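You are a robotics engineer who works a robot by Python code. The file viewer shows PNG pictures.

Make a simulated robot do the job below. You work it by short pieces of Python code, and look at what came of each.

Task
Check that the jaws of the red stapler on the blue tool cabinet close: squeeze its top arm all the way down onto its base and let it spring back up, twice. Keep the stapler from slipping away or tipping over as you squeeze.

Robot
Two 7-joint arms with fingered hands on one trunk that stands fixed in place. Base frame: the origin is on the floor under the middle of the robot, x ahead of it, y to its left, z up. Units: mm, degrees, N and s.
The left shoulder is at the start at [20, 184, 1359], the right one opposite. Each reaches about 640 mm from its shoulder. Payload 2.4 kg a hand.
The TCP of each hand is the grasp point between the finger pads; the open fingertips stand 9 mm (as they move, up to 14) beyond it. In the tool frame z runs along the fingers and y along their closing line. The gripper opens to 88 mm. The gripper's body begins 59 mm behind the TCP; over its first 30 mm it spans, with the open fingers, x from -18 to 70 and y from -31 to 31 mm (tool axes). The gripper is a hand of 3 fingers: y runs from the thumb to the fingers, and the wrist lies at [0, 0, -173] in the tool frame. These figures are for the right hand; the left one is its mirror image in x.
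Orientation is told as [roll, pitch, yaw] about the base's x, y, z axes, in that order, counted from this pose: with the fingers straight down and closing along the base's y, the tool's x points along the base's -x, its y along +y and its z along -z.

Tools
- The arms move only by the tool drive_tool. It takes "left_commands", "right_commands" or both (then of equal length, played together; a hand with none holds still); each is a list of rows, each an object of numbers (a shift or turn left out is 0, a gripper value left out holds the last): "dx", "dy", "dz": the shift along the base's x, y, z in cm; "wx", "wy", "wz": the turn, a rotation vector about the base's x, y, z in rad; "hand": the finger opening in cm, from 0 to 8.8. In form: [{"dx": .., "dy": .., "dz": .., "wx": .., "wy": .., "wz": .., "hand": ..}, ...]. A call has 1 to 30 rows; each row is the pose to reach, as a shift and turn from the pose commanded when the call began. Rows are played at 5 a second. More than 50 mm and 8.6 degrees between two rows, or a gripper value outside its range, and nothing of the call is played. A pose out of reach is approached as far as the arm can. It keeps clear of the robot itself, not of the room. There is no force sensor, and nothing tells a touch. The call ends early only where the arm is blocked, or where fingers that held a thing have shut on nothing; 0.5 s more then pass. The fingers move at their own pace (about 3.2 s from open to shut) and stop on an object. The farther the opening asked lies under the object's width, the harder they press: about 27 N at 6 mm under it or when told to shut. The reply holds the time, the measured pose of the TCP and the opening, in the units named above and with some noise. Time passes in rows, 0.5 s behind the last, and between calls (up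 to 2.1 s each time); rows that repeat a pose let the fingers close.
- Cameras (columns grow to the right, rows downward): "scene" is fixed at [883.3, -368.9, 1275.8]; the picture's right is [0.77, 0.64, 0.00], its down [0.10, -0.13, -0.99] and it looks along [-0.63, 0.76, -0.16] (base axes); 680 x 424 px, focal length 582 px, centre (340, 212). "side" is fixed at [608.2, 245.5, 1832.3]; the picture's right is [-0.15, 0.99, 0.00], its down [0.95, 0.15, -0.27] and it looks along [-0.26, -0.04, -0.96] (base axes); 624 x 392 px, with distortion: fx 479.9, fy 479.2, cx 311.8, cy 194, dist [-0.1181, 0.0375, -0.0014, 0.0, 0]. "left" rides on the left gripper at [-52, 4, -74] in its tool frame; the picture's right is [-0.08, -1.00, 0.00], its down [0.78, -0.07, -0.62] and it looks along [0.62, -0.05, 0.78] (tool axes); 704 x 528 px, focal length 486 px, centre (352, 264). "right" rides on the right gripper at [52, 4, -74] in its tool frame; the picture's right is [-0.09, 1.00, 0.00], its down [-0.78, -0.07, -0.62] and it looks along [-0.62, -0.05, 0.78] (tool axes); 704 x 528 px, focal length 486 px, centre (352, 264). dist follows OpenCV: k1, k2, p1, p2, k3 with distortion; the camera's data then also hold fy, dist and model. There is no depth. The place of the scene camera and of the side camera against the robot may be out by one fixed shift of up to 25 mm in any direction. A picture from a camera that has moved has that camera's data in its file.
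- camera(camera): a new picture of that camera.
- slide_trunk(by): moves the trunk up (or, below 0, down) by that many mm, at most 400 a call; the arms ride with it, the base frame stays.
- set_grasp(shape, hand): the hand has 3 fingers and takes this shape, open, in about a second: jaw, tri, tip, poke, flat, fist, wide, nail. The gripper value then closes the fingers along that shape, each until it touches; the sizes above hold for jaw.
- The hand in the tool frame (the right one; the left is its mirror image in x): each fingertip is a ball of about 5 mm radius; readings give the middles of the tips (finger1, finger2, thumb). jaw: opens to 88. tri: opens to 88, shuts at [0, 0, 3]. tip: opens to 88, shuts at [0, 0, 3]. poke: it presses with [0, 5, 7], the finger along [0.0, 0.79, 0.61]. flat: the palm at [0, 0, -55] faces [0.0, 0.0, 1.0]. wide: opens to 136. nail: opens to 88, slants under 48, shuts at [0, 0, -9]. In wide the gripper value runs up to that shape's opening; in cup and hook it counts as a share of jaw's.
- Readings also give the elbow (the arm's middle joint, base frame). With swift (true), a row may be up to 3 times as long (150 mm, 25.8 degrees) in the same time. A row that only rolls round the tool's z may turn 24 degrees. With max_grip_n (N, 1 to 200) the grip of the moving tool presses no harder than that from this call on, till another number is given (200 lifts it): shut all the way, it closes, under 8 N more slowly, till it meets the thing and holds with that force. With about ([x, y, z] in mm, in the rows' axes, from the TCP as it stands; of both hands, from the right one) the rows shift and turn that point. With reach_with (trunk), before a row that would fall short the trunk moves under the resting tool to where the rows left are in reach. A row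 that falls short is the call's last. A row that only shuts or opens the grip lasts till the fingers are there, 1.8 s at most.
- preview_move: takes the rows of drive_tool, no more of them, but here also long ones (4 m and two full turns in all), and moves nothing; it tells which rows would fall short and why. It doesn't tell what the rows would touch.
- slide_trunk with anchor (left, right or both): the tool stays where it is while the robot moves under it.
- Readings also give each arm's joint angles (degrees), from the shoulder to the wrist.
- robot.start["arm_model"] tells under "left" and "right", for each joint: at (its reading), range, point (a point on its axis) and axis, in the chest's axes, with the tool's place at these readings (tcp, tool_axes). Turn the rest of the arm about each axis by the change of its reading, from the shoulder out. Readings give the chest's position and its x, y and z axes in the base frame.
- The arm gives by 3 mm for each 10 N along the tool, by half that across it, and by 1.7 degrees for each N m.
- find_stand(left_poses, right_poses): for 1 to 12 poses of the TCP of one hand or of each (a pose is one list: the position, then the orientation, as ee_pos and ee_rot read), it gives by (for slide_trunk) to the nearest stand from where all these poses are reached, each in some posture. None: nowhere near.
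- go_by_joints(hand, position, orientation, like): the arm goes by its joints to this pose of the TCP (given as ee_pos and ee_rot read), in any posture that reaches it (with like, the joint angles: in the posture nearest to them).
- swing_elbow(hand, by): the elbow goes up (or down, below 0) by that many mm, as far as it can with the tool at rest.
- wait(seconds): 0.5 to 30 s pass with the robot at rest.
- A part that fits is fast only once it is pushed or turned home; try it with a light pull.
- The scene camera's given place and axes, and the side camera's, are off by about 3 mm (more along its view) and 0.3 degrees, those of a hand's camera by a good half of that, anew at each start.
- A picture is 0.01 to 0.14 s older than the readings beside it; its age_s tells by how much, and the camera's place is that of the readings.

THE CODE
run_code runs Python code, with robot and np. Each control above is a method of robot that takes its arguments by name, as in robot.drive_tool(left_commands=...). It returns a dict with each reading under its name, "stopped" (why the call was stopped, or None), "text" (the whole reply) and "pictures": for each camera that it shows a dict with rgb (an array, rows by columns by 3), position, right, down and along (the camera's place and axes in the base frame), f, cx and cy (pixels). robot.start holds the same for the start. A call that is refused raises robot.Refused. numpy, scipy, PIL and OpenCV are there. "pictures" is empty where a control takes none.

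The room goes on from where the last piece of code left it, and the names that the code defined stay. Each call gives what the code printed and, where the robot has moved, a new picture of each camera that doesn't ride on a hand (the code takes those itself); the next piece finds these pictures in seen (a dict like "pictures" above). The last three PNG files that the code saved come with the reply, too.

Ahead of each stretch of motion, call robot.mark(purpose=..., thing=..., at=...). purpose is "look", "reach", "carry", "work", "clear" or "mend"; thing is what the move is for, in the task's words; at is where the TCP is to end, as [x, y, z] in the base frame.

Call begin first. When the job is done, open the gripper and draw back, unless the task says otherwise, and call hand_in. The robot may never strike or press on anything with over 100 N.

Request:
begin()

```text
The code runs in /workdir/runs/start0.
clock: 0.0
left_ee_pos: [227.5, 288.9, 1208.6]
left_ee_rot: [-0.1, -0.2, 0.0]
left_gripper_width: 87.6
left_shape: jaw
left_fingertips: [[-7.6, 48.9, 3.1], [8.0, 48.6, 3.6], [-0.2, -49.7, 3.2]]
left_joint angles: [169.6, 34.5, -14.9, 132.7, 127.6, 38.3, -68.4]
left_elbow: [81.3, 326.0, 1545.0]
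right_ee_pos: [326.2, 9.7, 1240.7]
right_ee_rot: [0.0, -0.1, 0.0]
right_gripper_width: 88.0
right_shape: jaw
right_fingertips: [[7.9, 49.3, 3.8], [-7.6, 49.0, 2.9], [-0.4, -50.1, 3.4]]
right_joint angles: [133.9, -4.0, 45.6, 88.7, -34.4, -58.5, -33.1]
right_elbow: [204.5, -148.6, 1513.1]
trunk travel left (down, up): [-572.0, 258.0]
chest position: [-1.4, -1.3, 1358.7]
chest axes: [[1.0, -0.0004, -0.0002], [0.0004, 1.0, -0.0001], [0.0002, 0.0001, 1.0]]
at 0 s; pictures: scene, side
```

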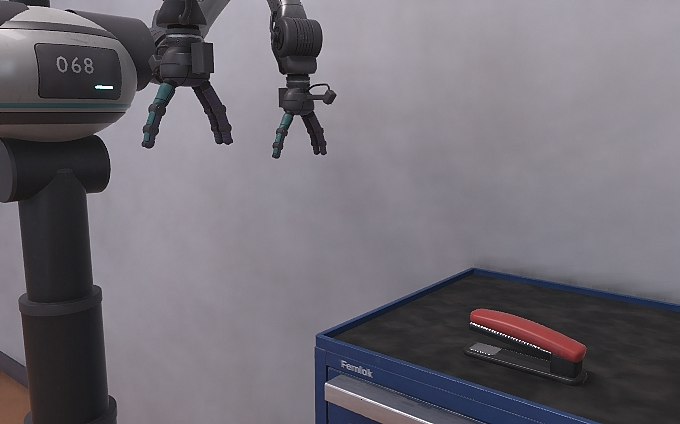

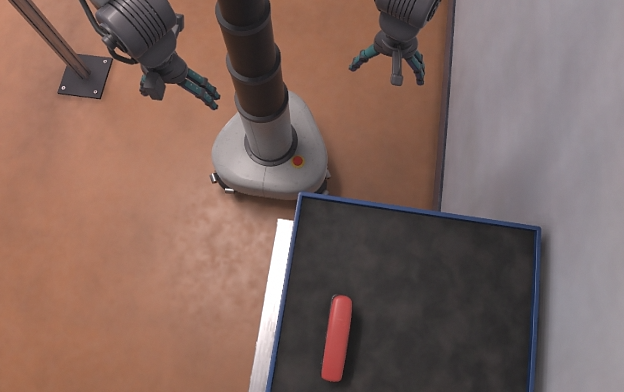

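```python
from PIL import Image
import cv2
S=robot.start
print(S.keys())
for k,p in S['pictures'].items():
    print(k,{a:b for a,b in p.items() if a!='rgb'})
print(S['arm_model'])
def crop(p,box,s,name):
    im=Image.fromarray(np.asarray(p['rgb']).astype('uint8')).crop(box)
    im=im.resize((im.width*s,im.height*s),Image.BICUBIC); im.save(name)
def avg(c,n=8):
    ps=[robot.camera(camera=c)['pictures'][c] for i in range(n)]
    p=dict(ps[-1]); p['rgb']=np.mean([q['rgb'].astype(float) for q in ps],0); return p
sc=avg('scene'); sd=avg('side')
crop(sc,(450,290,610,400),7,'a.png')
crop(sd,(290,280,390,392),8,'b.png')
r=robot.camera(camera='left');Image.fromarray(r['pictures']['left']['rgb']).save('c.png');print(r['text'])
```

```text
dict_keys(['stopped', 'text', 'clock', 'left_ee_pos', 'left_ee_rot', 'left_gripper_width', 'left_shape', 'left_fingertips', 'left_joint angles', 'left_elbow', 'right_ee_pos', 'right_ee_rot', 'right_gripper_width', 'right_shape', 'right_fingertips', 'right_joint angles', 'right_elbow', 'trunk travel left (down, up)', 'chest position', 'chest axes', 'pictures', 'arm_model'])
scene {'position': array([ 883.3, -368.9, 1275.8]), 'right': array([0.7696, 0.6385, 0.    ]), 'down': array([ 0.1047, -0.1262, -0.9865]), 'along': array([-0.6299,  0.7592, -0.1639]), 'f': 582.5, 'cx': 340.0, 'cy': 212.0, 'age_s': 0.051}
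right {'position': array([ 273.9,   15.3, 1315.2]), 'right': array([ 0.0872,  0.9962, -0.0015]), 'down': array([ 0.7802, -0.0674,  0.6219]), 'along': array([ 0.6194, -0.0554, -0.7831]), 'f': 486.4, 'cx': 352.0, 'cy': 264.0, 'age_s': 0.051}
left {'position': array([ 279.9,  293.2, 1283.2]), 'right': array([ 8.170e-02, -9.967e-01,  5.000e-04]), 'down': array([-0.7821, -0.0639,  0.6199]), 'along': array([-0.6178, -0.0511, -0.7848]), 'f': 486.4, 'cx': 352.0, 'cy': 264.0, 'age_s': 0.04}
side {'position': array([ 608.2,  245.5, 1832.3]), 'right': array([-0.1519,  0.9884,  0.    ]), 'down': array([ 0.9524,  0.1464, -0.2674]), 'along': array([-0.2643, -0.0406, -0.9636]), 'f': 479.9, 'cx': 311.8, 'cy': 194.0, 'fy': 479.2, 'dist': array([-0.1181,  0.0375, -0.0014,  0.    ,  0.    ]), 'model': 'radial', 'age_s': 0.028}
{'left': {'at': [169.6, 34.5, -14.93, 132.75, 127.61, 38.31, -68.39], 'range': [[-66.0, 170.0], [-23.0, 147.0], [-147.0, 147.0], [2.0, 144.0], [-164.0, 164.0], [-115.0, 115.0], [-172.0, 172.0]], 'point': [[19.7, 123.0, 0.2], [19.7, 184.1, 0.3], [30.4, 224.8, 58.4], [79.5, 325.2, 185.9], [139.6, 323.7, 140.4], [226.3, 289.4, 22.8], [226.4, 289.4, -32.2]], 'axis': [[0.0, -1.0, -0.0001], [-0.9836, 0.0, 0.1803], [-0.1486, -0.5663, -0.8107], [-0.352, 0.7964, -0.4917], [-0.5777, 0.2285, 0.7836], [0.3686, 0.9296, 0.0007], [-0.0018, 0.0, 1.0]], 'slides': [False, False, False, False, False, False, False], 'tcp': [226.6, 289.4, -150.3], 'tool_axes': [[-1.0, 0.0003, -0.0018], [0.0003, 1.0, 0.0], [0.0018, 0.0, -1.0]]}, 'right': {'at': [133.94, -3.97, 45.59, 88.65, -34.4, -58.49, -33.12], 'range': [[-66.0, 170.0], [-23.0, 147.0], [-147.0, 147.0], [2.0, 144.0], [-164.0, 164.0], [-115.0, 115.0], [-172.0, 172.0]], 'point': [[19.7, -123.4, 0.2], [19.7, -184.5, 0.2], [71.2, -179.5, 49.9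], [203.3, -149.3, 151.7], [254.8, -97.4, 133.3], [324.9, 9.8, 55.0], [325.0, 9.8, 0.0]], 'axis': [[0.0, -1.0, -0.0001], [0.694, 0.0001, -0.7199], [0.7182, 0.0691, 0.6924], [-0.5307, 0.698, 0.4808], [0.4668, 0.7142, -0.5216], [0.8376, -0.5463, 0.0015], [0.002, 0.0002, -1.0]], 'slides': [False, False, False, False, False, False, False], 'tcp': [325.2, 9.8, -118.1], 'tool_axes': [[-1.0, -0.0001, -0.002], [-0.0001, 1.0, 0.0002], [0.002, 0.0002, -1.0]]}}
taken
at 0 s; pictures: a.png, b.png, c.png
```

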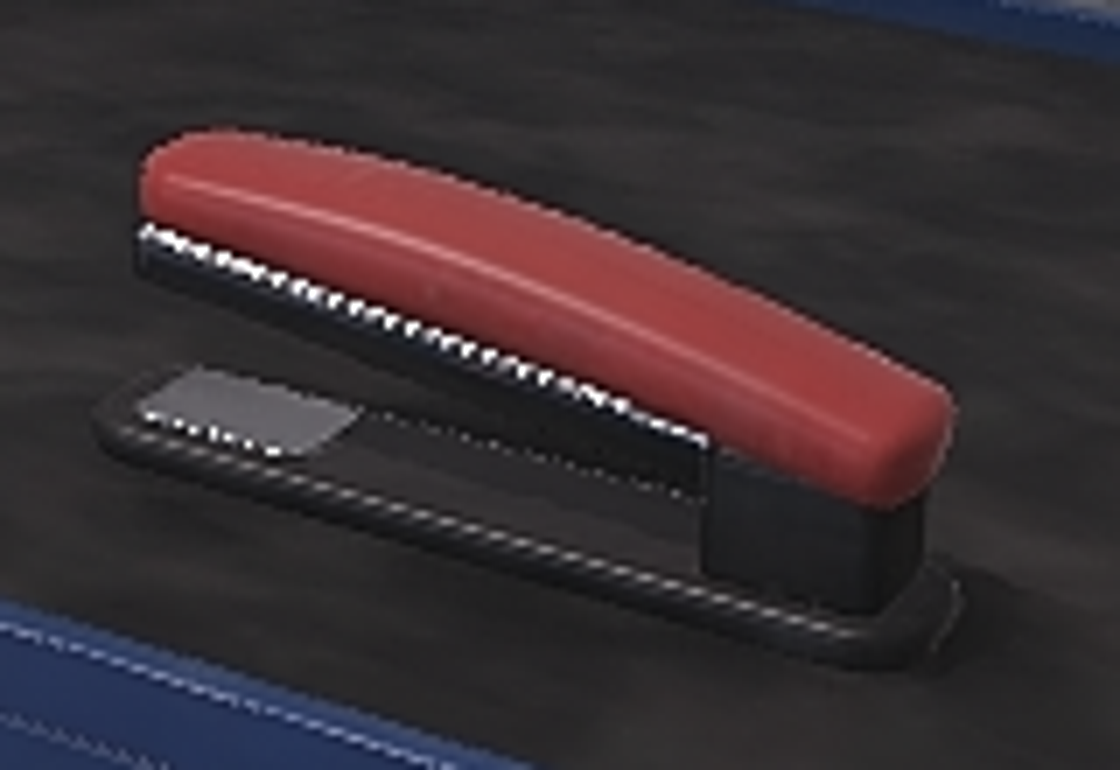

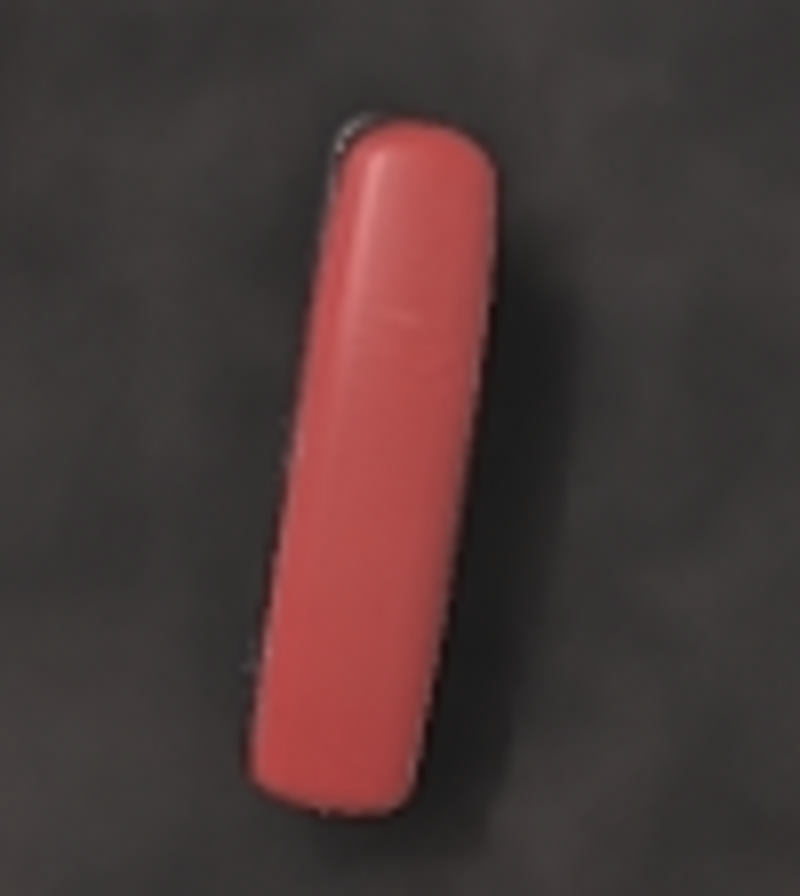

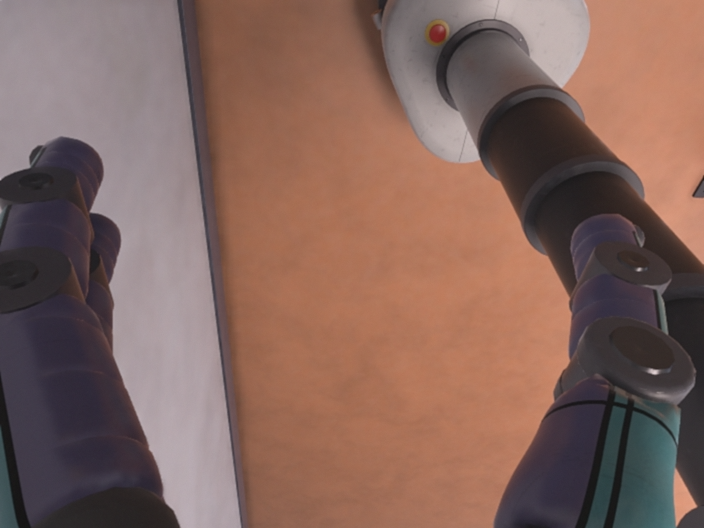

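```python
from scipy.spatial.transform import Rotation as Rot
def ray(p,u,v):
    if 'dist' in p:
        K=np.array([[p['f'],0,p['cx']],[0,p['fy'],p['cy']],[0,0,1]])
        x,y=cv2.undistortPoints(np.array([[[u,v]]],float),K,np.array(p['dist']))[0,0]
    else: x=(u-p['cx'])/p['f']; y=(v-p['cy'])/p['f']
    d=p['along']+x*p['right']+y*p['down']; return np.array(p['position'],float),d/np.linalg.norm(d)
def proj(p,X):
    d=np.array(X,float)-p['position']; c=np.array([d@p['right'],d@p['down'],d@p['along']])
    if 'dist' in p:
        K=np.array([[p['f'],0,p['cx']],[0,p['fy'],p['cy']],[0,0,1]])
        return cv2.projectPoints(c[None],np.zeros(3),np.zeros(3),K,np.array(p['dist']))[0][0,0]
    return np.array([p['cx']+p['f']*c[0]/c[2],p['cy']+p['f']*c[1]/c[2]])
def tri(*rs):
    A=sum(np.eye(3)-np.outer(d,d) for o,d in rs); b=sum((np.eye(3)-np.outer(d,d))@o for o,d in rs)
    X=np.linalg.solve(A,b); return X.round(1),[round(float(np.linalg.norm(np.cross(X-o,d))),1) for o,d in rs]
def onz(p,u,v,z):
    o,d=ray(p,u,v); return (o+d*(z-o[2])/d[2]).round(1)
R0=np.diag([-1.,1,-1])
def Rm(rpy): return Rot.from_euler('xyz',rpy,degrees=True).as_matrix()@R0
A=lambda u,v:ray(sc,450+u/7-.5,290+v/7-.5)
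B=lambda u,v:ray(sd,290+u/8-.5,280+v/8-.5)
print('front top',tri(A(190,150),B(428,140)))
print('rear top',tri(A(915,420),B(335,800)))
print('cab corner near',tri(ray(sc,317,335),ray(sd,300,193)))
print('cab corner far',tri(ray(sc,474,267),ray(sd,541,227)))
from PIL import ImageDraw
def over(p,box,s,pts,name):
    im=Image.fromarray(np.asarray(p['rgb']).astype('uint8')).crop(box)
    im=im.resize((im.width*s,im.height*s),Image.BICUBIC); d=ImageDraw.Draw(im)
    for X in pts:
        u,v=(proj(p,X)+.5-np.array(box[:2]))*s
        d.ellipse([u-3,v-3,u+3,v+3],outline=(255,255,0))
    im.save(name)
tips=[]
for h in ['left','right']:
    R=Rm(S[h+'_ee_rot'])
    for t in S[h+'_fingertips']: tips.append(np.array(S[h+'_ee_pos'])+R@np.array(t))
print(np.round(tips,1))
over(sc,(130,90,340,170),6,tips,'a.png')
over(sd,(180,40,440,120),5,tips,'b.png')
r=robot.camera(camera='right');Image.fromarray(r['pictures']['right']['rgb']).save('c.png')
```

```text
front top (array([ 558.1,  291. , 1028.9]), [3.9, 3.9])
rear top (array([ 690.5,  290.7, 1011.8]), [1.5, 1.5])
cab corner near (array([377.9, 188.9, 982.2]), [1.7, 1.7])
cab corner far (array([378.7, 639.4, 985.6]), [4.5, 4.5])
[[ 235.1  337.8 1205.4]
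 [ 219.5  337.5 1204.9]
 [ 227.7  239.2 1205.5]
 [ 318.3   59.  1236.9]
 [ 333.8   58.7 1237.8]
 [ 326.6  -40.4 1237.3]]
at 0 s; pictures: a.png, b.png, c.png
```

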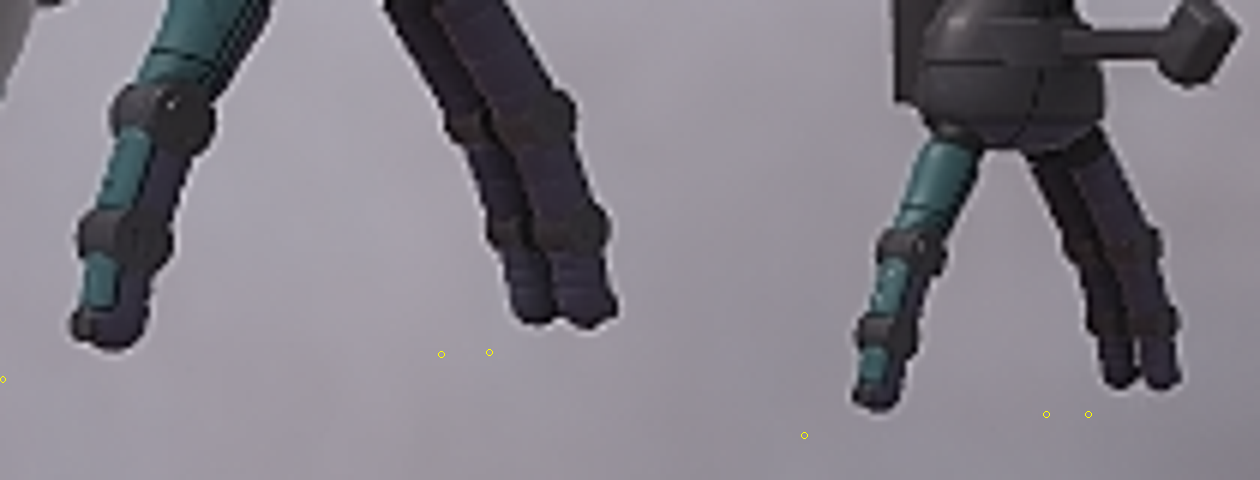

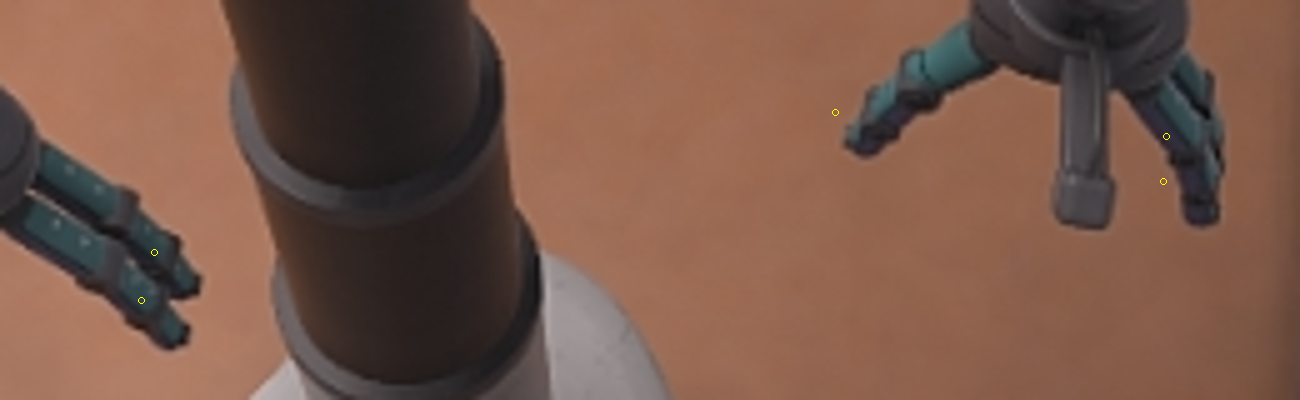

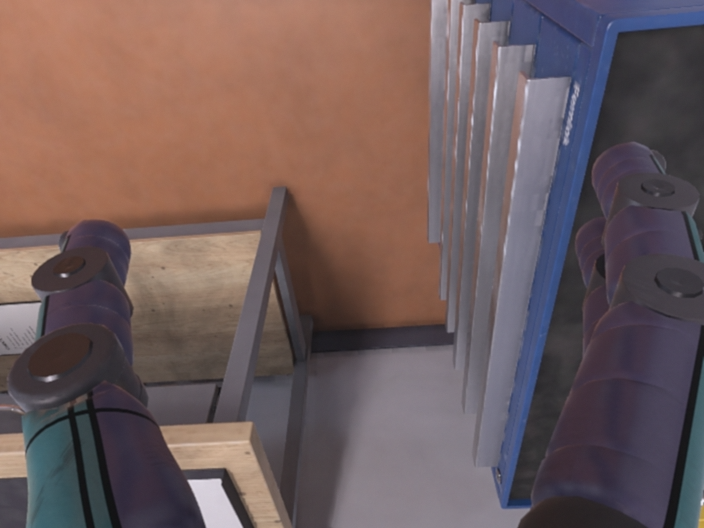

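```python
from scipy.optimize import least_squares
osc={0:(1160,374),1:(1118,374),2:(877,394),3:(533,303),4:(584,305),5:(118,325)}
osd={0:(1201,210),2:(863,141),3:(184,284),4:(171,333)}
osc={k:np.array([130,90])+np.array(v)/6-.5 for k,v in osc.items()}
osd={k:np.array([180,40])+np.array(v)/5-.5 for k,v in osd.items()}
def sh(p,s):
    q=dict(p); q['position']=np.array(p['position'])+s; return q
def res(s):
    return np.concatenate([proj(sh(sc,s),tips[k])-v for k,v in osc.items()]+[proj(sh(sd,s),tips[k])-v for k,v in osd.items()])
f=least_squares(res,np.zeros(3)); print(f.x,f.fun.round(1)); shift=f.x
f1=least_squares(lambda s:res(s)[:12],np.zeros(3)); print(f1.x,f1.fun.round(1))
f2=least_squares(lambda s:res(s)[12:],np.zeros(3)); print(f2.x,f2.fun.round(1))
scs=sh(sc,shift); sds=sh(sd,shift)
A=lambda u,v:ray(scs,450+u/7-.5,290+v/7-.5)
B=lambda u,v:ray(sds,290+u/8-.5,280+v/8-.5)
print('front top',tri(A(185,150),B(428,140)))
print('front top near corner',tri(A(160,175),B(378,150)))
print('rear top',tri(A(915,420),B(335,800)))
print('rear top near corner',tri(A(878,440),B(270,780)))
print('cab corner near',tri(ray(scs,317,335),ray(sds,300,193)))
pr=r['pictures']['right']
print('cab corner near',tri(ray(scs,317,335),ray(sds,300,193),ray(pr,609,20)))
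for z in (965,970,975):
  print(z,'base near edge',onz(scs,450+110/7-.5,290+455/7-.5,z),onz(scs,450+870/7-.5,290+668/7-.5,z))
crop(sc,(300,250,680,424),3,'a.png')
```

```text
[-13.9273984  -12.37630205  -9.92734149] [-0.5  0.7 -0.7  0.7  0.1  0.3  0.3  0.1  0.1 -0.6 -1.7 -0.6  1.5  0.6
  2.2  0.2 -0.6  0.5 -0.8  0.6]
[-11.65641867 -14.98041861  -9.74308666] [-0.5  0.7 -0.7  0.6  0.3  0.3  0.8  0.2  0.6 -0.6 -0.7 -0.6]
[ -9.23733932 -10.59348694  -2.12748383] [-0.6  0.2  0.9  0.  -0.1 -0.1 -0.2 -0.1]
front top (array([ 543.8,  278.4, 1018.9]), [3.4, 3.4])
front top near corner (array([ 545.9,  268. , 1017.2]), [1.9, 1.9])
rear top (array([ 676.6,  278.3, 1001.9]), [1.5, 1.5])
rear top near corner (array([ 674.8,  264.7, 1002.4]), [1.8, 1.8])
cab corner near (array([363.9, 176.5, 972.3]), [1.7, 1.7])
cab corner near (array([362.2, 176.3, 970.2]), [3.3, 0.9, 2.6])
965 base near edge [543.5 261.4 965. ] [678.4 262.9 965. ]
970 base near edge [549.  250.7 970. ] [681.6 252.2 970. ]
975 base near edge [554.4 240.  975. ] [684.7 241.5 975. ]
at 0 s; pictures: a.png
```

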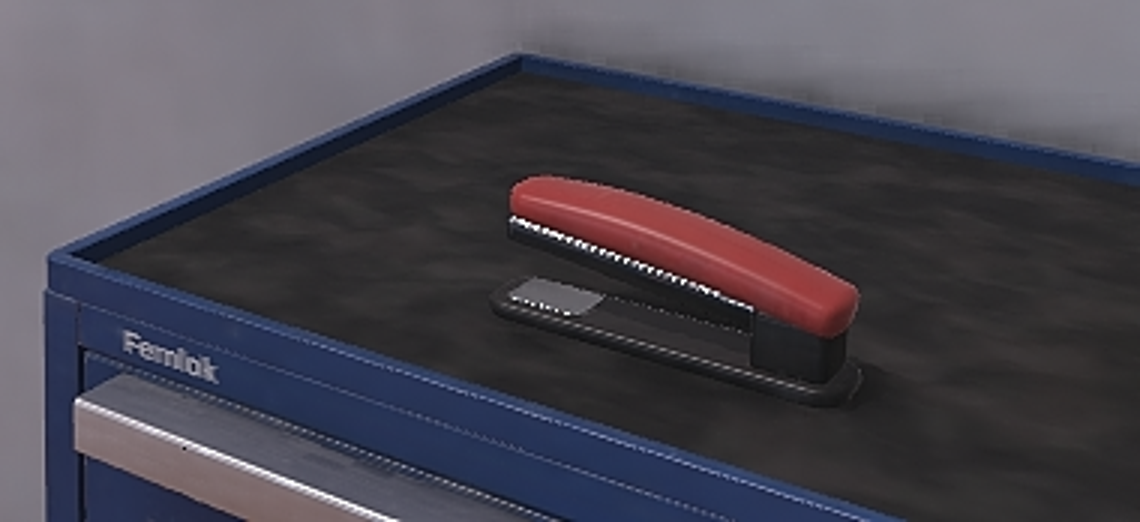

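```python
def Rt(t,roll): return Rot.from_euler('y',-t,degrees=True).as_matrix()@R0@Rot.from_euler('z',roll,degrees=True).as_matrix()
def rpy(R): return Rot.from_matrix(R@R0.T).as_euler('xyz',degrees=True).round(2).tolist()
for t in (0,30,35,40,45,50):
    o=rpy(Rt(t,36))
    try:
        q=robot.find_stand(left_poses=[[565,279,1060]+o,[565,279,1030]+o,[562,279,995]+o])
        print(t,o,q['text'])
    except Exception as e: print(t,e)
# own arm model
M=S['arm_model']['left']
def fk(q):
    T=np.eye(4); 
    for i in range(7):
        a=np.array(M['axis'][i]); a=a/np.linalg.norm(a); p=np.array(M['point'][i])
        R=Rot.from_rotvec(a*np.radians(q[i]-M['at'][i])).as_matrix()
        Ti=np.eye(4);Ti[:3,:3]=R;Ti[:3,3]=p-R@p; T=T@Ti
        if i==4: w=T[:3,:3]@np.array(M['point'][5])+T[:3,3]
    return T[:3,:3]@np.array(M['tcp'])+T[:3,3],T[:3,:3]@np.array(M['tool_axes']).T,w
for e in (2,10,20,30,40,50,60):
    q=list(M['at']);q[3]=e; print(e,np.linalg.norm(fk(q)[2]-np.array(M['point'][1])))
# profile of the top's near edge and of the jaw in the scene picture
def ony(r,y): o,d=r; return (o+d*(y-o[1])/d[1]).round(1)
for u,v in [(170,178),(230,184),(300,200),(400,230),(500,265),(600,305),(700,352),(800,405),(870,440)]: print(ony(A(u,v),266))
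print('far silhouette'); 
for u,v in [(220,128),(300,140),(400,163),(500,193)]: print(ony(A(u,v),290))
print('mag',ony(A(140,275),268),ony(A(145,232),268),ony(A(700,497),268),ony(A(700,440),268),'anvil',ony(A(143,413),268),ony(A(285,455),268),ony(A(200,367),290))
```

```text
0 [0.0, 0.0, -36.0] by: None
30 [18.75, -23.86, -39.99] by: None
35 [22.37, -27.65, -41.57] by: None
40 [26.25, -31.33, -43.48] by: None
45 [30.45, -34.89, -45.78] by: -200.0
50 [35.01, -38.3, -48.5] by: -200.0
2 460.8949243326328
10 462.86855382673673
20 462.16934162742444
30 457.95832136344524
40 450.26769759271633
50 439.1563011843181
60 424.70916915358674
[ 551.   266.  1018.1]
[ 562.6  266.  1019.6]
[ 575.9  266.  1019.7]
[ 594.4  266.  1018.5]
[ 612.5  266.  1016.5]
[ 630.   266.  1013.7]
[ 647.   266.  1009.8]
[ 663.7  266.  1004.9]
[ 675.  266. 1002.]
far silhouette
[ 548.8  290.  1020.7]
[ 564.5  290.  1021.8]
[ 583.6  290.  1021.7]
[ 602.2  290.  1020.4]
mag [544.8 268.  997.8] [ 545.5  268.  1006.1] [647.8 268.  984. ] [647.3 268.  993.8] anvil [546.5 268.  971.7] [574.3 268.  971.2] [546.7 290.  973.8]
at 0 s; pictures: scene, side
```

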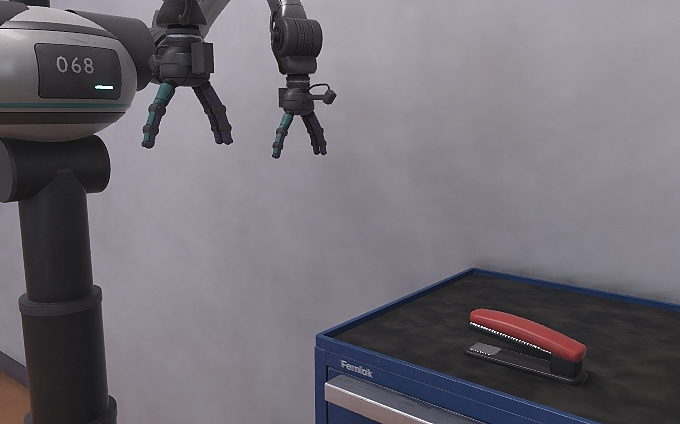

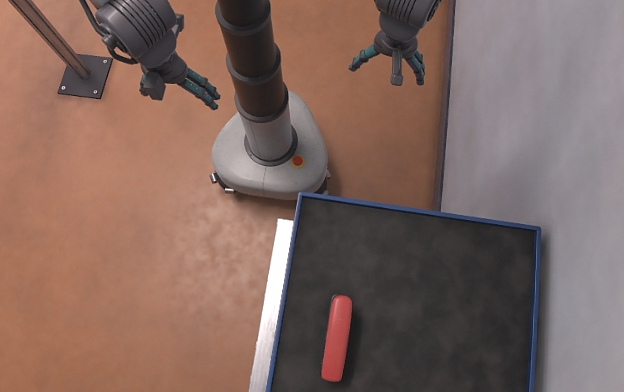

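```python
hover=np.array([560,279,1052.])
robot.mark(purpose='reach',thing="red stapler's top arm",at=hover.tolist())
r=robot.slide_trunk(by=-170); print(r['text'])
RT=Rt(50,36)
def rows(p0,R_0,p1,R_1,n,h0=None,h1=None):
    w=Rot.from_matrix(R_1@R_0.T).as_rotvec(); out=[]
    for i in range(1,n+1):
        t=i/n; s=t*t*(3-2*t); d=(np.array(p1)-p0)*s/10
        row=dict(dx=d[0],dy=d[1],dz=d[2],wx=w[0]*s,wy=w[1]*s,wz=w[2]*s)
        if h1 is not None: row['hand']=h1
        out.append({k:float(v) for k,v in row.items()})
    return out
p0=np.array(r['left_ee_pos']); Rc=Rm(r['left_ee_rot'])
cmd=rows(p0,Rc,hover,RT,17,h1=0.0)
print(robot.preview_move(left_commands=cmd)['text'])
ex=dict(cmd[-1]); ex['dz']-=7; 
ex2=dict(cmd[-1]); ex2['dz']-=2; ex2['dx']+=1
print(robot.preview_move(left_commands=cmd+[ex2,ex])['text'])
```

```text
clock: 2.6
left_ee_pos: [227.0, 290.0, 1039.2]
left_ee_rot: [-0.1, -0.2, -0.1]
left_gripper_width: 87.6
left_shape: jaw
left_fingertips: [[-7.6, 48.9, 3.1], [8.0, 48.6, 3.6], [-0.2, -49.7, 3.2]]
left_joint angles: [169.6, 34.4, -14.9, 132.6, 127.9, 38.3, -68.6]
left_elbow: [80.3, 324.8, 1372.9]
right_ee_pos: [325.2, 9.8, 1070.6]
right_ee_rot: [0.0, -0.1, 0.0]
right_gripper_width: 88.0
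right_shape: jaw
right_fingertips: [[7.9, 49.3, 3.8], [-7.6, 49.0, 2.9], [-0.4, -50.1, 3.4]]
right_joint angles: [134.1, -3.8, 45.6, 88.7, -34.3, -58.7, -33.2]
right_elbow: [204.6, -151.0, 1340.7]
trunk travel left (down, up): [-402.0, 428.0]
chest position: [2.0, 0.6, 1188.4]
chest axes: [[1.0, 0.0, -0.0003], [0.0, 1.0, -0.0001], [0.0003, 0.0001, 1.0]]
every row is in reach
left fingertips at the last pose, as now bent (base frame): [[585.0, 314.0, 1076.0], [576.0, 323.0, 1066.0], [543.0, 238.0, 1027.0]]
every row is in reach
left fingertips at the last pose, as now bent (base frame): [[585.0, 314.0, 1006.0], [576.0, 323.0, 996.0], [543.0, 238.0, 957.0]]
at 3 s; pictures: scene, side
```

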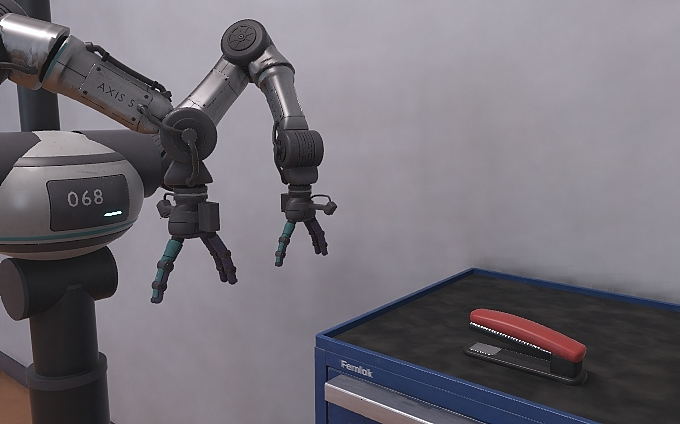

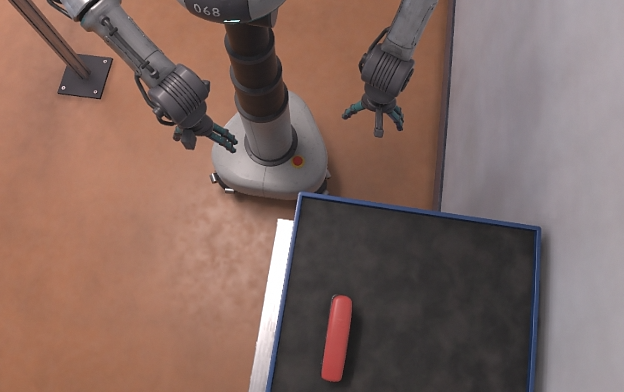

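```python
r=robot.drive_tool(left_commands=cmd); print(r['text'])
def tipsof(r): 
    R=Rm(r['left_ee_rot']); return [np.array(r['left_ee_pos'])+R@np.array(t) for t in r['left_fingertips']]
print(np.round(tipsof(r),1))
sc1=sh(avg('scene'),shift); sd1=sh(avg('side'),shift); l1=avg('left',4)
over(sc1,(400,230,610,400),5,tipsof(r),'a.png')
over(sd1,(280,240,400,392),6,tipsof(r),'b.png')
over(l1,(0,0,704,528),2,tipsof(r)+[[545,279,1020],[565,279,1021],[600,279,1020],[676,278,1002]],'c.png')
```

```text
clock: 6.5
left_ee_pos: [561.1, 278.6, 1049.5]
left_ee_rot: [34.7, -38.3, -48.1]
left_gripper_width: 0.0
left_shape: jaw
left_fingertips: [[-7.8, 1.9, 3.6], [7.3, 2.5, 3.6], [0.5, -4.8, 3.7]]
left_joint angles: [113.9, 28.7, 25.8, 62.9, 108.5, 12.3, -90.9]
left_elbow: [228.5, 289.6, 1257.4]
right_ee_pos: [326.0, 10.4, 1070.6]
right_ee_rot: [0.0, -0.1, 0.0]
right_gripper_width: 88.0
right_shape: jaw
right_fingertips: [[7.9, 49.3, 3.8], [-7.6, 49.0, 2.9], [-0.4, -50.1, 3.4]]
right_joint angles: [133.9, -4.1, 45.5, 88.6, -34.3, -58.4, -33.1]
right_elbow: [203.4, -147.6, 1338.3]
left joints allow a turn about the tool's z of: [80.0, -300.0]
trunk travel left (down, up): [-402.0, 428.0]
chest position: [1.7, 1.0, 1188.9]
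chest axes: [[1.0, 0.0, -0.0003], [0.0, 1.0, -0.0002], [0.0003, 0.0002, 1.0]]
[[ 568.7  275.6 1052.9]
 [ 561.   284.9 1043.8]
 [ 561.9  275.  1044.7]]
at 7 s; pictures: scene, side, a.png, b.png, c.png
```

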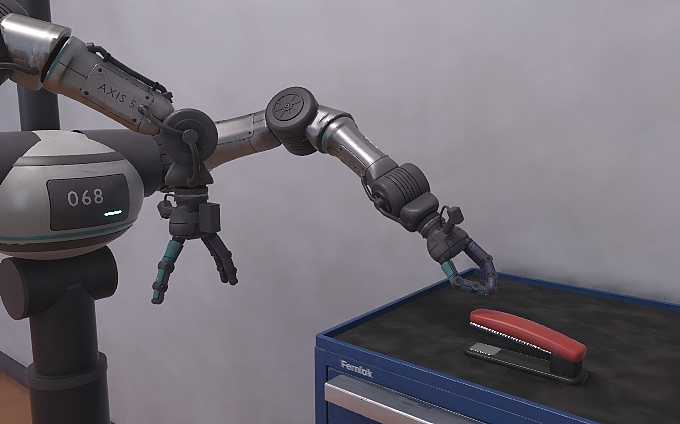

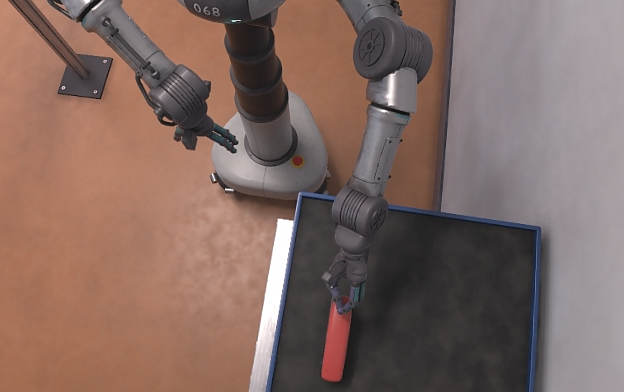

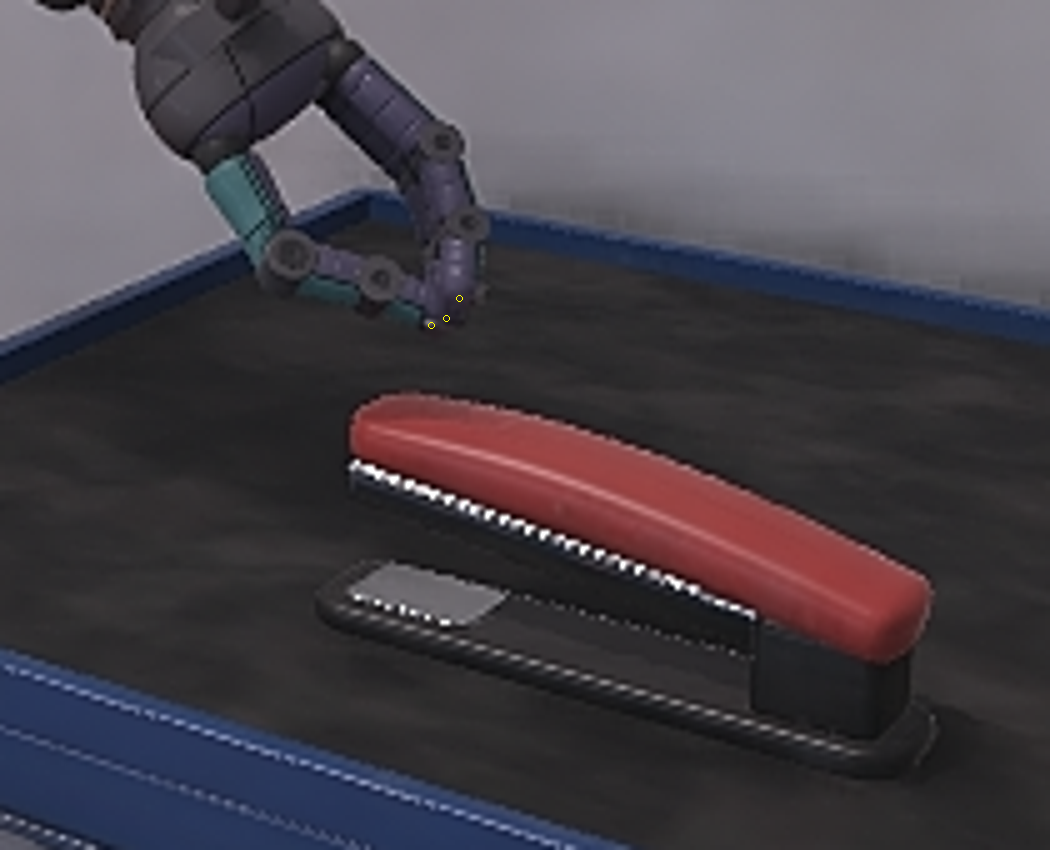

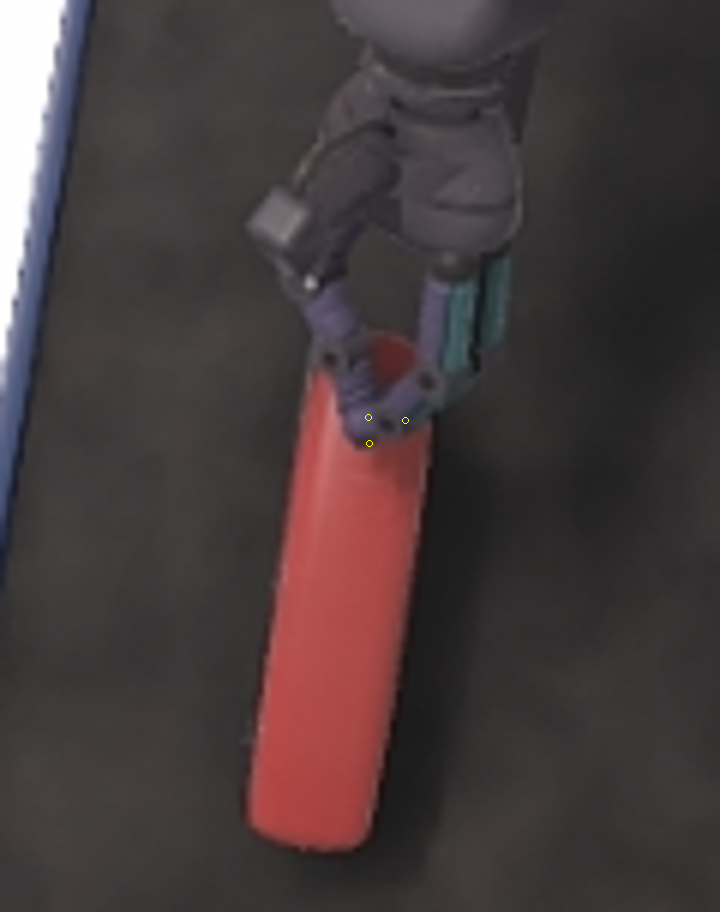

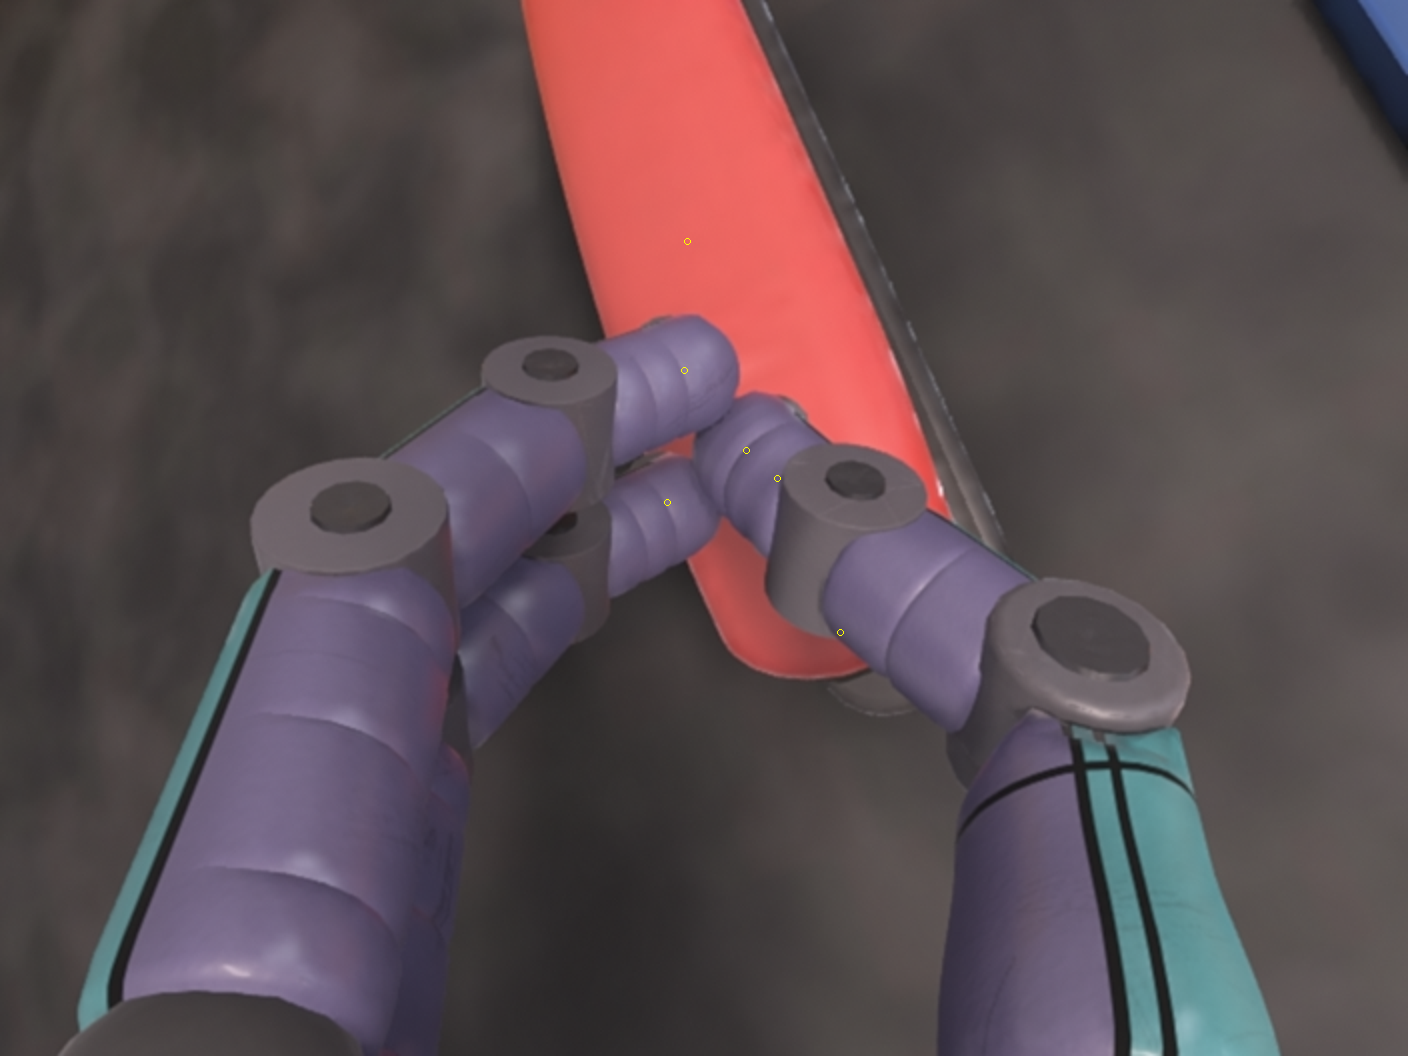

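```python
P=np.array(r['left_ee_pos']); Rn=Rm(r['left_ee_rot'])
L=lambda u,v:ray(l1,u/2-.5,v/2-.5)
A1=lambda u,v:ray(sc1,400+u/5-.5,230+v/5-.5)
B1=lambda u,v:ray(sd1,280+u/6-.5,240+v/6-.5)
def ontx(rr,x):
    o,d=rr; o=Rn.T@(o-P); d=Rn.T@d; return o+d*(x-o[0])/d[0]
for n,l,a,b,x in [('th dip',(856,480),(381,277),(330,358),-7.5),('th pip',(1090,635),(291,256),None,-9.5),('f1 dip',(550,365),(469,221),(388,425),-15),('f1 pip',(350,507),(442,142),(428,382),-16.5)]:
    t=ontx(L(*l),x); X=P+Rn@t
    print(n,t.round(1),X.round(1),'scene res',(np.array([400,230])+np.array(a)/5-.5-proj(sc1,X)).round(1), None if b is None else (np.array([280,240])+np.array(b)/6-.5-proj(sd1,X)).round(1), tri(L(*l),A1(*a)))
    t2=t.copy(); t2[0]=-x; print('   other end',(P+Rn@t2).round(1))
for z in (1008,1012,1016,1020):
    f=lambda u,v:onz(l1,u/2-.5,v/2-.5,z)[:2]
    print(z,'left',f(523,5),f(560,180),f(605,335),f(690,565),f(725,640),'right',f(742,5),f(820,180),f(890,350),f(945,510),'nose',f(800,679),f(860,668))
for z in (1012,):
    f=lambda u,v:onz(sds,290+u/8-.5,280+v/8-.5,z)[:2]
    print('side',f(335,200),f(497,200),f(300,430),f(472,430),f(252,750),f(416,770),f(425,120),f(335,812))
```

```text
th dip [ -7.5 -12.2 -11.6] [ 551.6  264.3 1056.2] scene res [ 0.9 -1.2] [-1.1 -2.2] (array([ 551.9,  264.5, 1057.5]), [0.7, 0.7])
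   other end [ 543.7  273.1 1046.9]
th pip [ -9.5 -24.9 -30.2] [ 533.7  252.9 1063.7] scene res [0.1 1.1] None (array([ 533.8,  252.9, 1062.4]), [0.1, 0.1])
   other end [ 523.7  263.9 1052. ]
f1 dip [-15.   12.4 -10. ] [ 566.   279.9 1070.8] scene res [ 1.7 -0.4] [-0.6 -1.4] (array([ 567. ,  280.6, 1070.7]), [1.0, 1.0])
   other end [ 550.3  297.4 1052.2]
f1 pip [-16.5  21.2 -30.7] [ 554.2  286.1 1089. ] scene res [2.2 0.5] [ 0.1 -1. ] (array([ 555.7,  288. , 1087.8]), [0.8, 0.8])
   other end [ 536.9  305.4 1068.6]
1008 left [660.4 293.1] [628.1 297.4] [600.7 299. ] [562.9 298.5] [551.3 297.4] right [636.7 261.3] [605.2 261.2] [578.1 261.8] [555.6 263.6] nose [542.7 289.4] [541.2 281.3]
1012 left [656.3 291.8] [625.  295.9] [598.4 297.4] [561.9 297. ] [550.7 295.9] right [633.3 260.9] [602.8 260.9] [576.7 261.5] [554.9 263.2] nose [542.4 288.1] [540.9 280.3]
1016 left [652.1 290.4] [621.9 294.4] [596.2 295.9] [560.9 295.5] [550.1 294.4] right [629.9 260.6] [600.4 260.6] [575.2 261.2] [554.1 262.8] nose [542.  286.9] [540.6 279.4]
1020 left [648.  289.1] [618.8 292.9] [594.  294.4] [559.9 294. ] [549.5 292.9] right [626.5 260.3] [598.1 260.3] [573.7 260.8] [553.3 262.4] nose [541.7 285.7] [540.3 278.4]
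side [555.3 260. ] [550.4 293.2] [602.6 259.6] [597.4 294.5] [666.9 259.3] [665.9 292.6] [536.2 276.2] [676.4 277.6]
at 7 s; pictures: none, as the robot has not moved
```

```python
robot.mark(purpose='work',thing="red stapler's top arm",at=[559,279,1009])
def mv(pts,**k):
    return robot.drive_tool(left_commands=[dict(dx=p[0]/10,dy=p[1]/10,dz=p[2]/10) for p in pts],**k)
r=mv([(1,0,-6),(2,0,-13),(2,0,-18),(1.2,0,-22),(.3,0,-26),(-.5,0,-30),(-1.2,0,-34),(-1.8,0,-38),(-2,0,-41)]); print(r['text'])
def look():
    global sc2,sd2,l2
    sc2=sh(avg('scene'),shift); sd2=sh(avg('side'),shift); l2=avg('left',4)
    crop(sc2,(450,290,610,400),7,'a.png'); crop(sd2,(290,280,390,392),8,'b.png'); crop(l2,(0,0,704,528),1,'c.png')
    print(np.round(tipsof(r),1))
look()
```

```text
clock: 8.8
left_ee_pos: [558.3, 278.6, 1014.3]
left_ee_rot: [34.9, -38.5, -48.2]
left_gripper_width: 0.0
left_shape: jaw
left_fingertips: [[-8.1, -2.5, 1.2], [7.7, -2.9, 2.2], [0.1, 4.6, -0.9]]
left_joint angles: [110.2, 24.0, 16.5, 62.0, 105.7, 3.1, -80.1]
left_elbow: [234.3, 275.3, 1242.7]
right_ee_pos: [326.1, 10.1, 1070.9]
right_ee_rot: [0.0, -0.1, 0.0]
right_gripper_width: 88.0
right_shape: jaw
right_fingertips: [[7.9, 49.3, 3.8], [-7.6, 49.0, 2.9], [-0.4, -50.1, 3.4]]
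right_joint angles: [133.9, -4.1, 45.5, 88.6, -34.3, -58.4, -33.1]
right_elbow: [203.4, -147.6, 1338.3]
left joints allow a turn about the tool's z of: [100.0, -300.0]
trunk travel left (down, up): [-402.0, 428.0]
chest position: [-0.4, -0.7, 1189.7]
chest axes: [[1.0, 0.0, 0.0005], [0.0, 1.0, 0.0002], [-0.0005, -0.0002, 1.0]]
[[ 562.5  271.8 1017.5]
 [ 554.9  280.7 1006.8]
 [ 559.3  282.4 1016.9]]
at 9 s; pictures: scene, side, a.png, b.png, c.png
```

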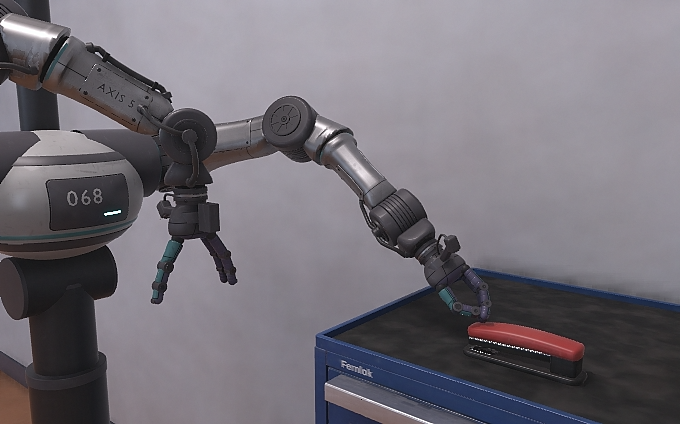

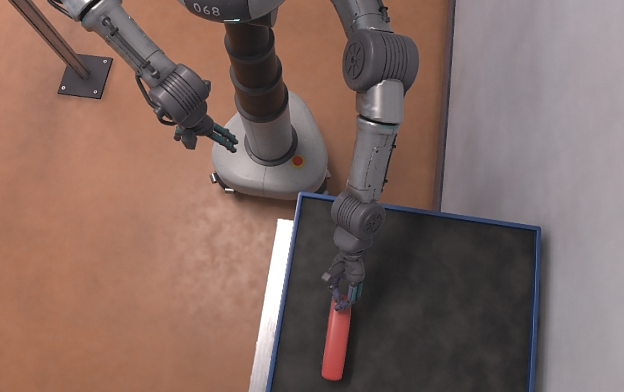

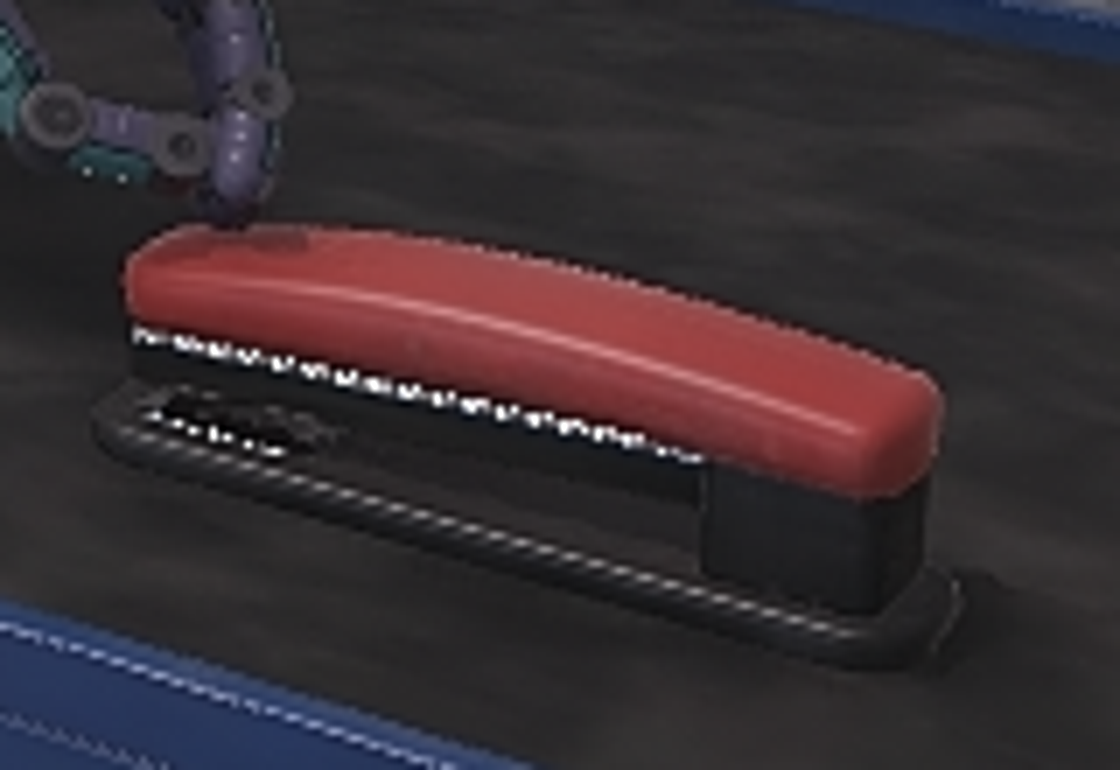

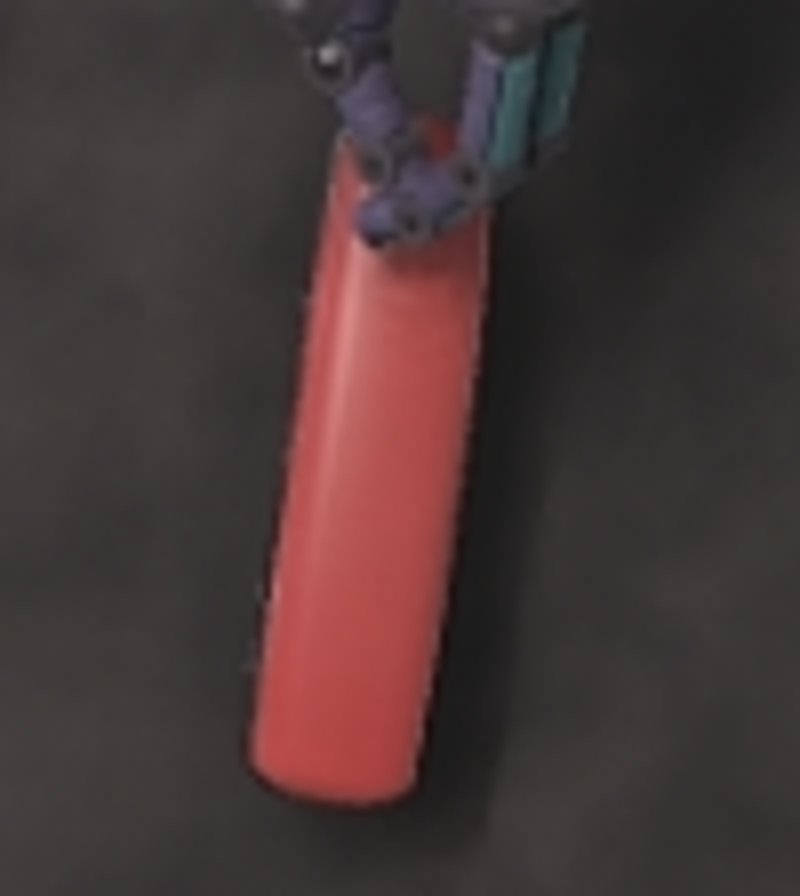

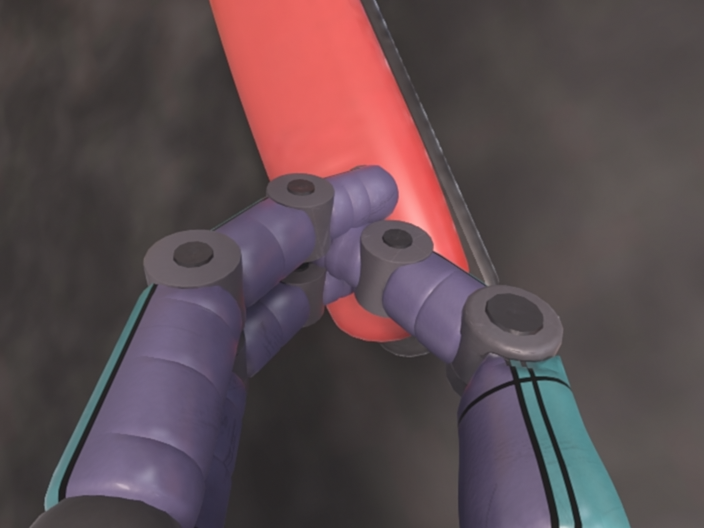

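```python
def redness(p):
    a=p['rgb'].astype(float); return a[...,0]-(a[...,1]+a[...,2])/2
def topedge(p,cols):
    a=p['rgb'][...,0].astype(float); out=[]
    for u in cols:
        col=a[300:350,u]; i=np.argmax((col>105)&(redness(p)[300:350,u]>20))
        out.append(300+i-1+(105-col[i-1])/(col[i]-col[i-1]))
    return np.array(out)
cols=np.arange(496,512)
drop=lambda p:(topedge(p,cols)-topedge(sc,cols)).mean().round(2)
print('drop px',drop(sc2), 'mag',ony(A(133,380),268),ony(A(138,335),268))
r=mv([(0,0,-3),(0,0,-6),(0,0,-8)]); print(r['left_ee_pos'],r['left_ee_rot'],r['left_fingertips'],r['stopped'])
look(); print('drop px',drop(sc2))
```

```text
drop px 10.78 mag [544.2 268.  977.5] [544.9 268.  986.3]
[556.6, 277.9, 1013.7] [35.5, -38.7, -48.7] [[-7.6, -6.0, 2.0], [8.4, -0.1, 2.9], [0.1, 2.1, -2.9]] None
[[ 559.8  268.6 1014.5]
 [ 554.5  282.7 1006.6]
 [ 555.1  279.7 1016.4]]
drop px 10.78
at 12 s; pictures: scene, side, a.png, b.png, c.png
```

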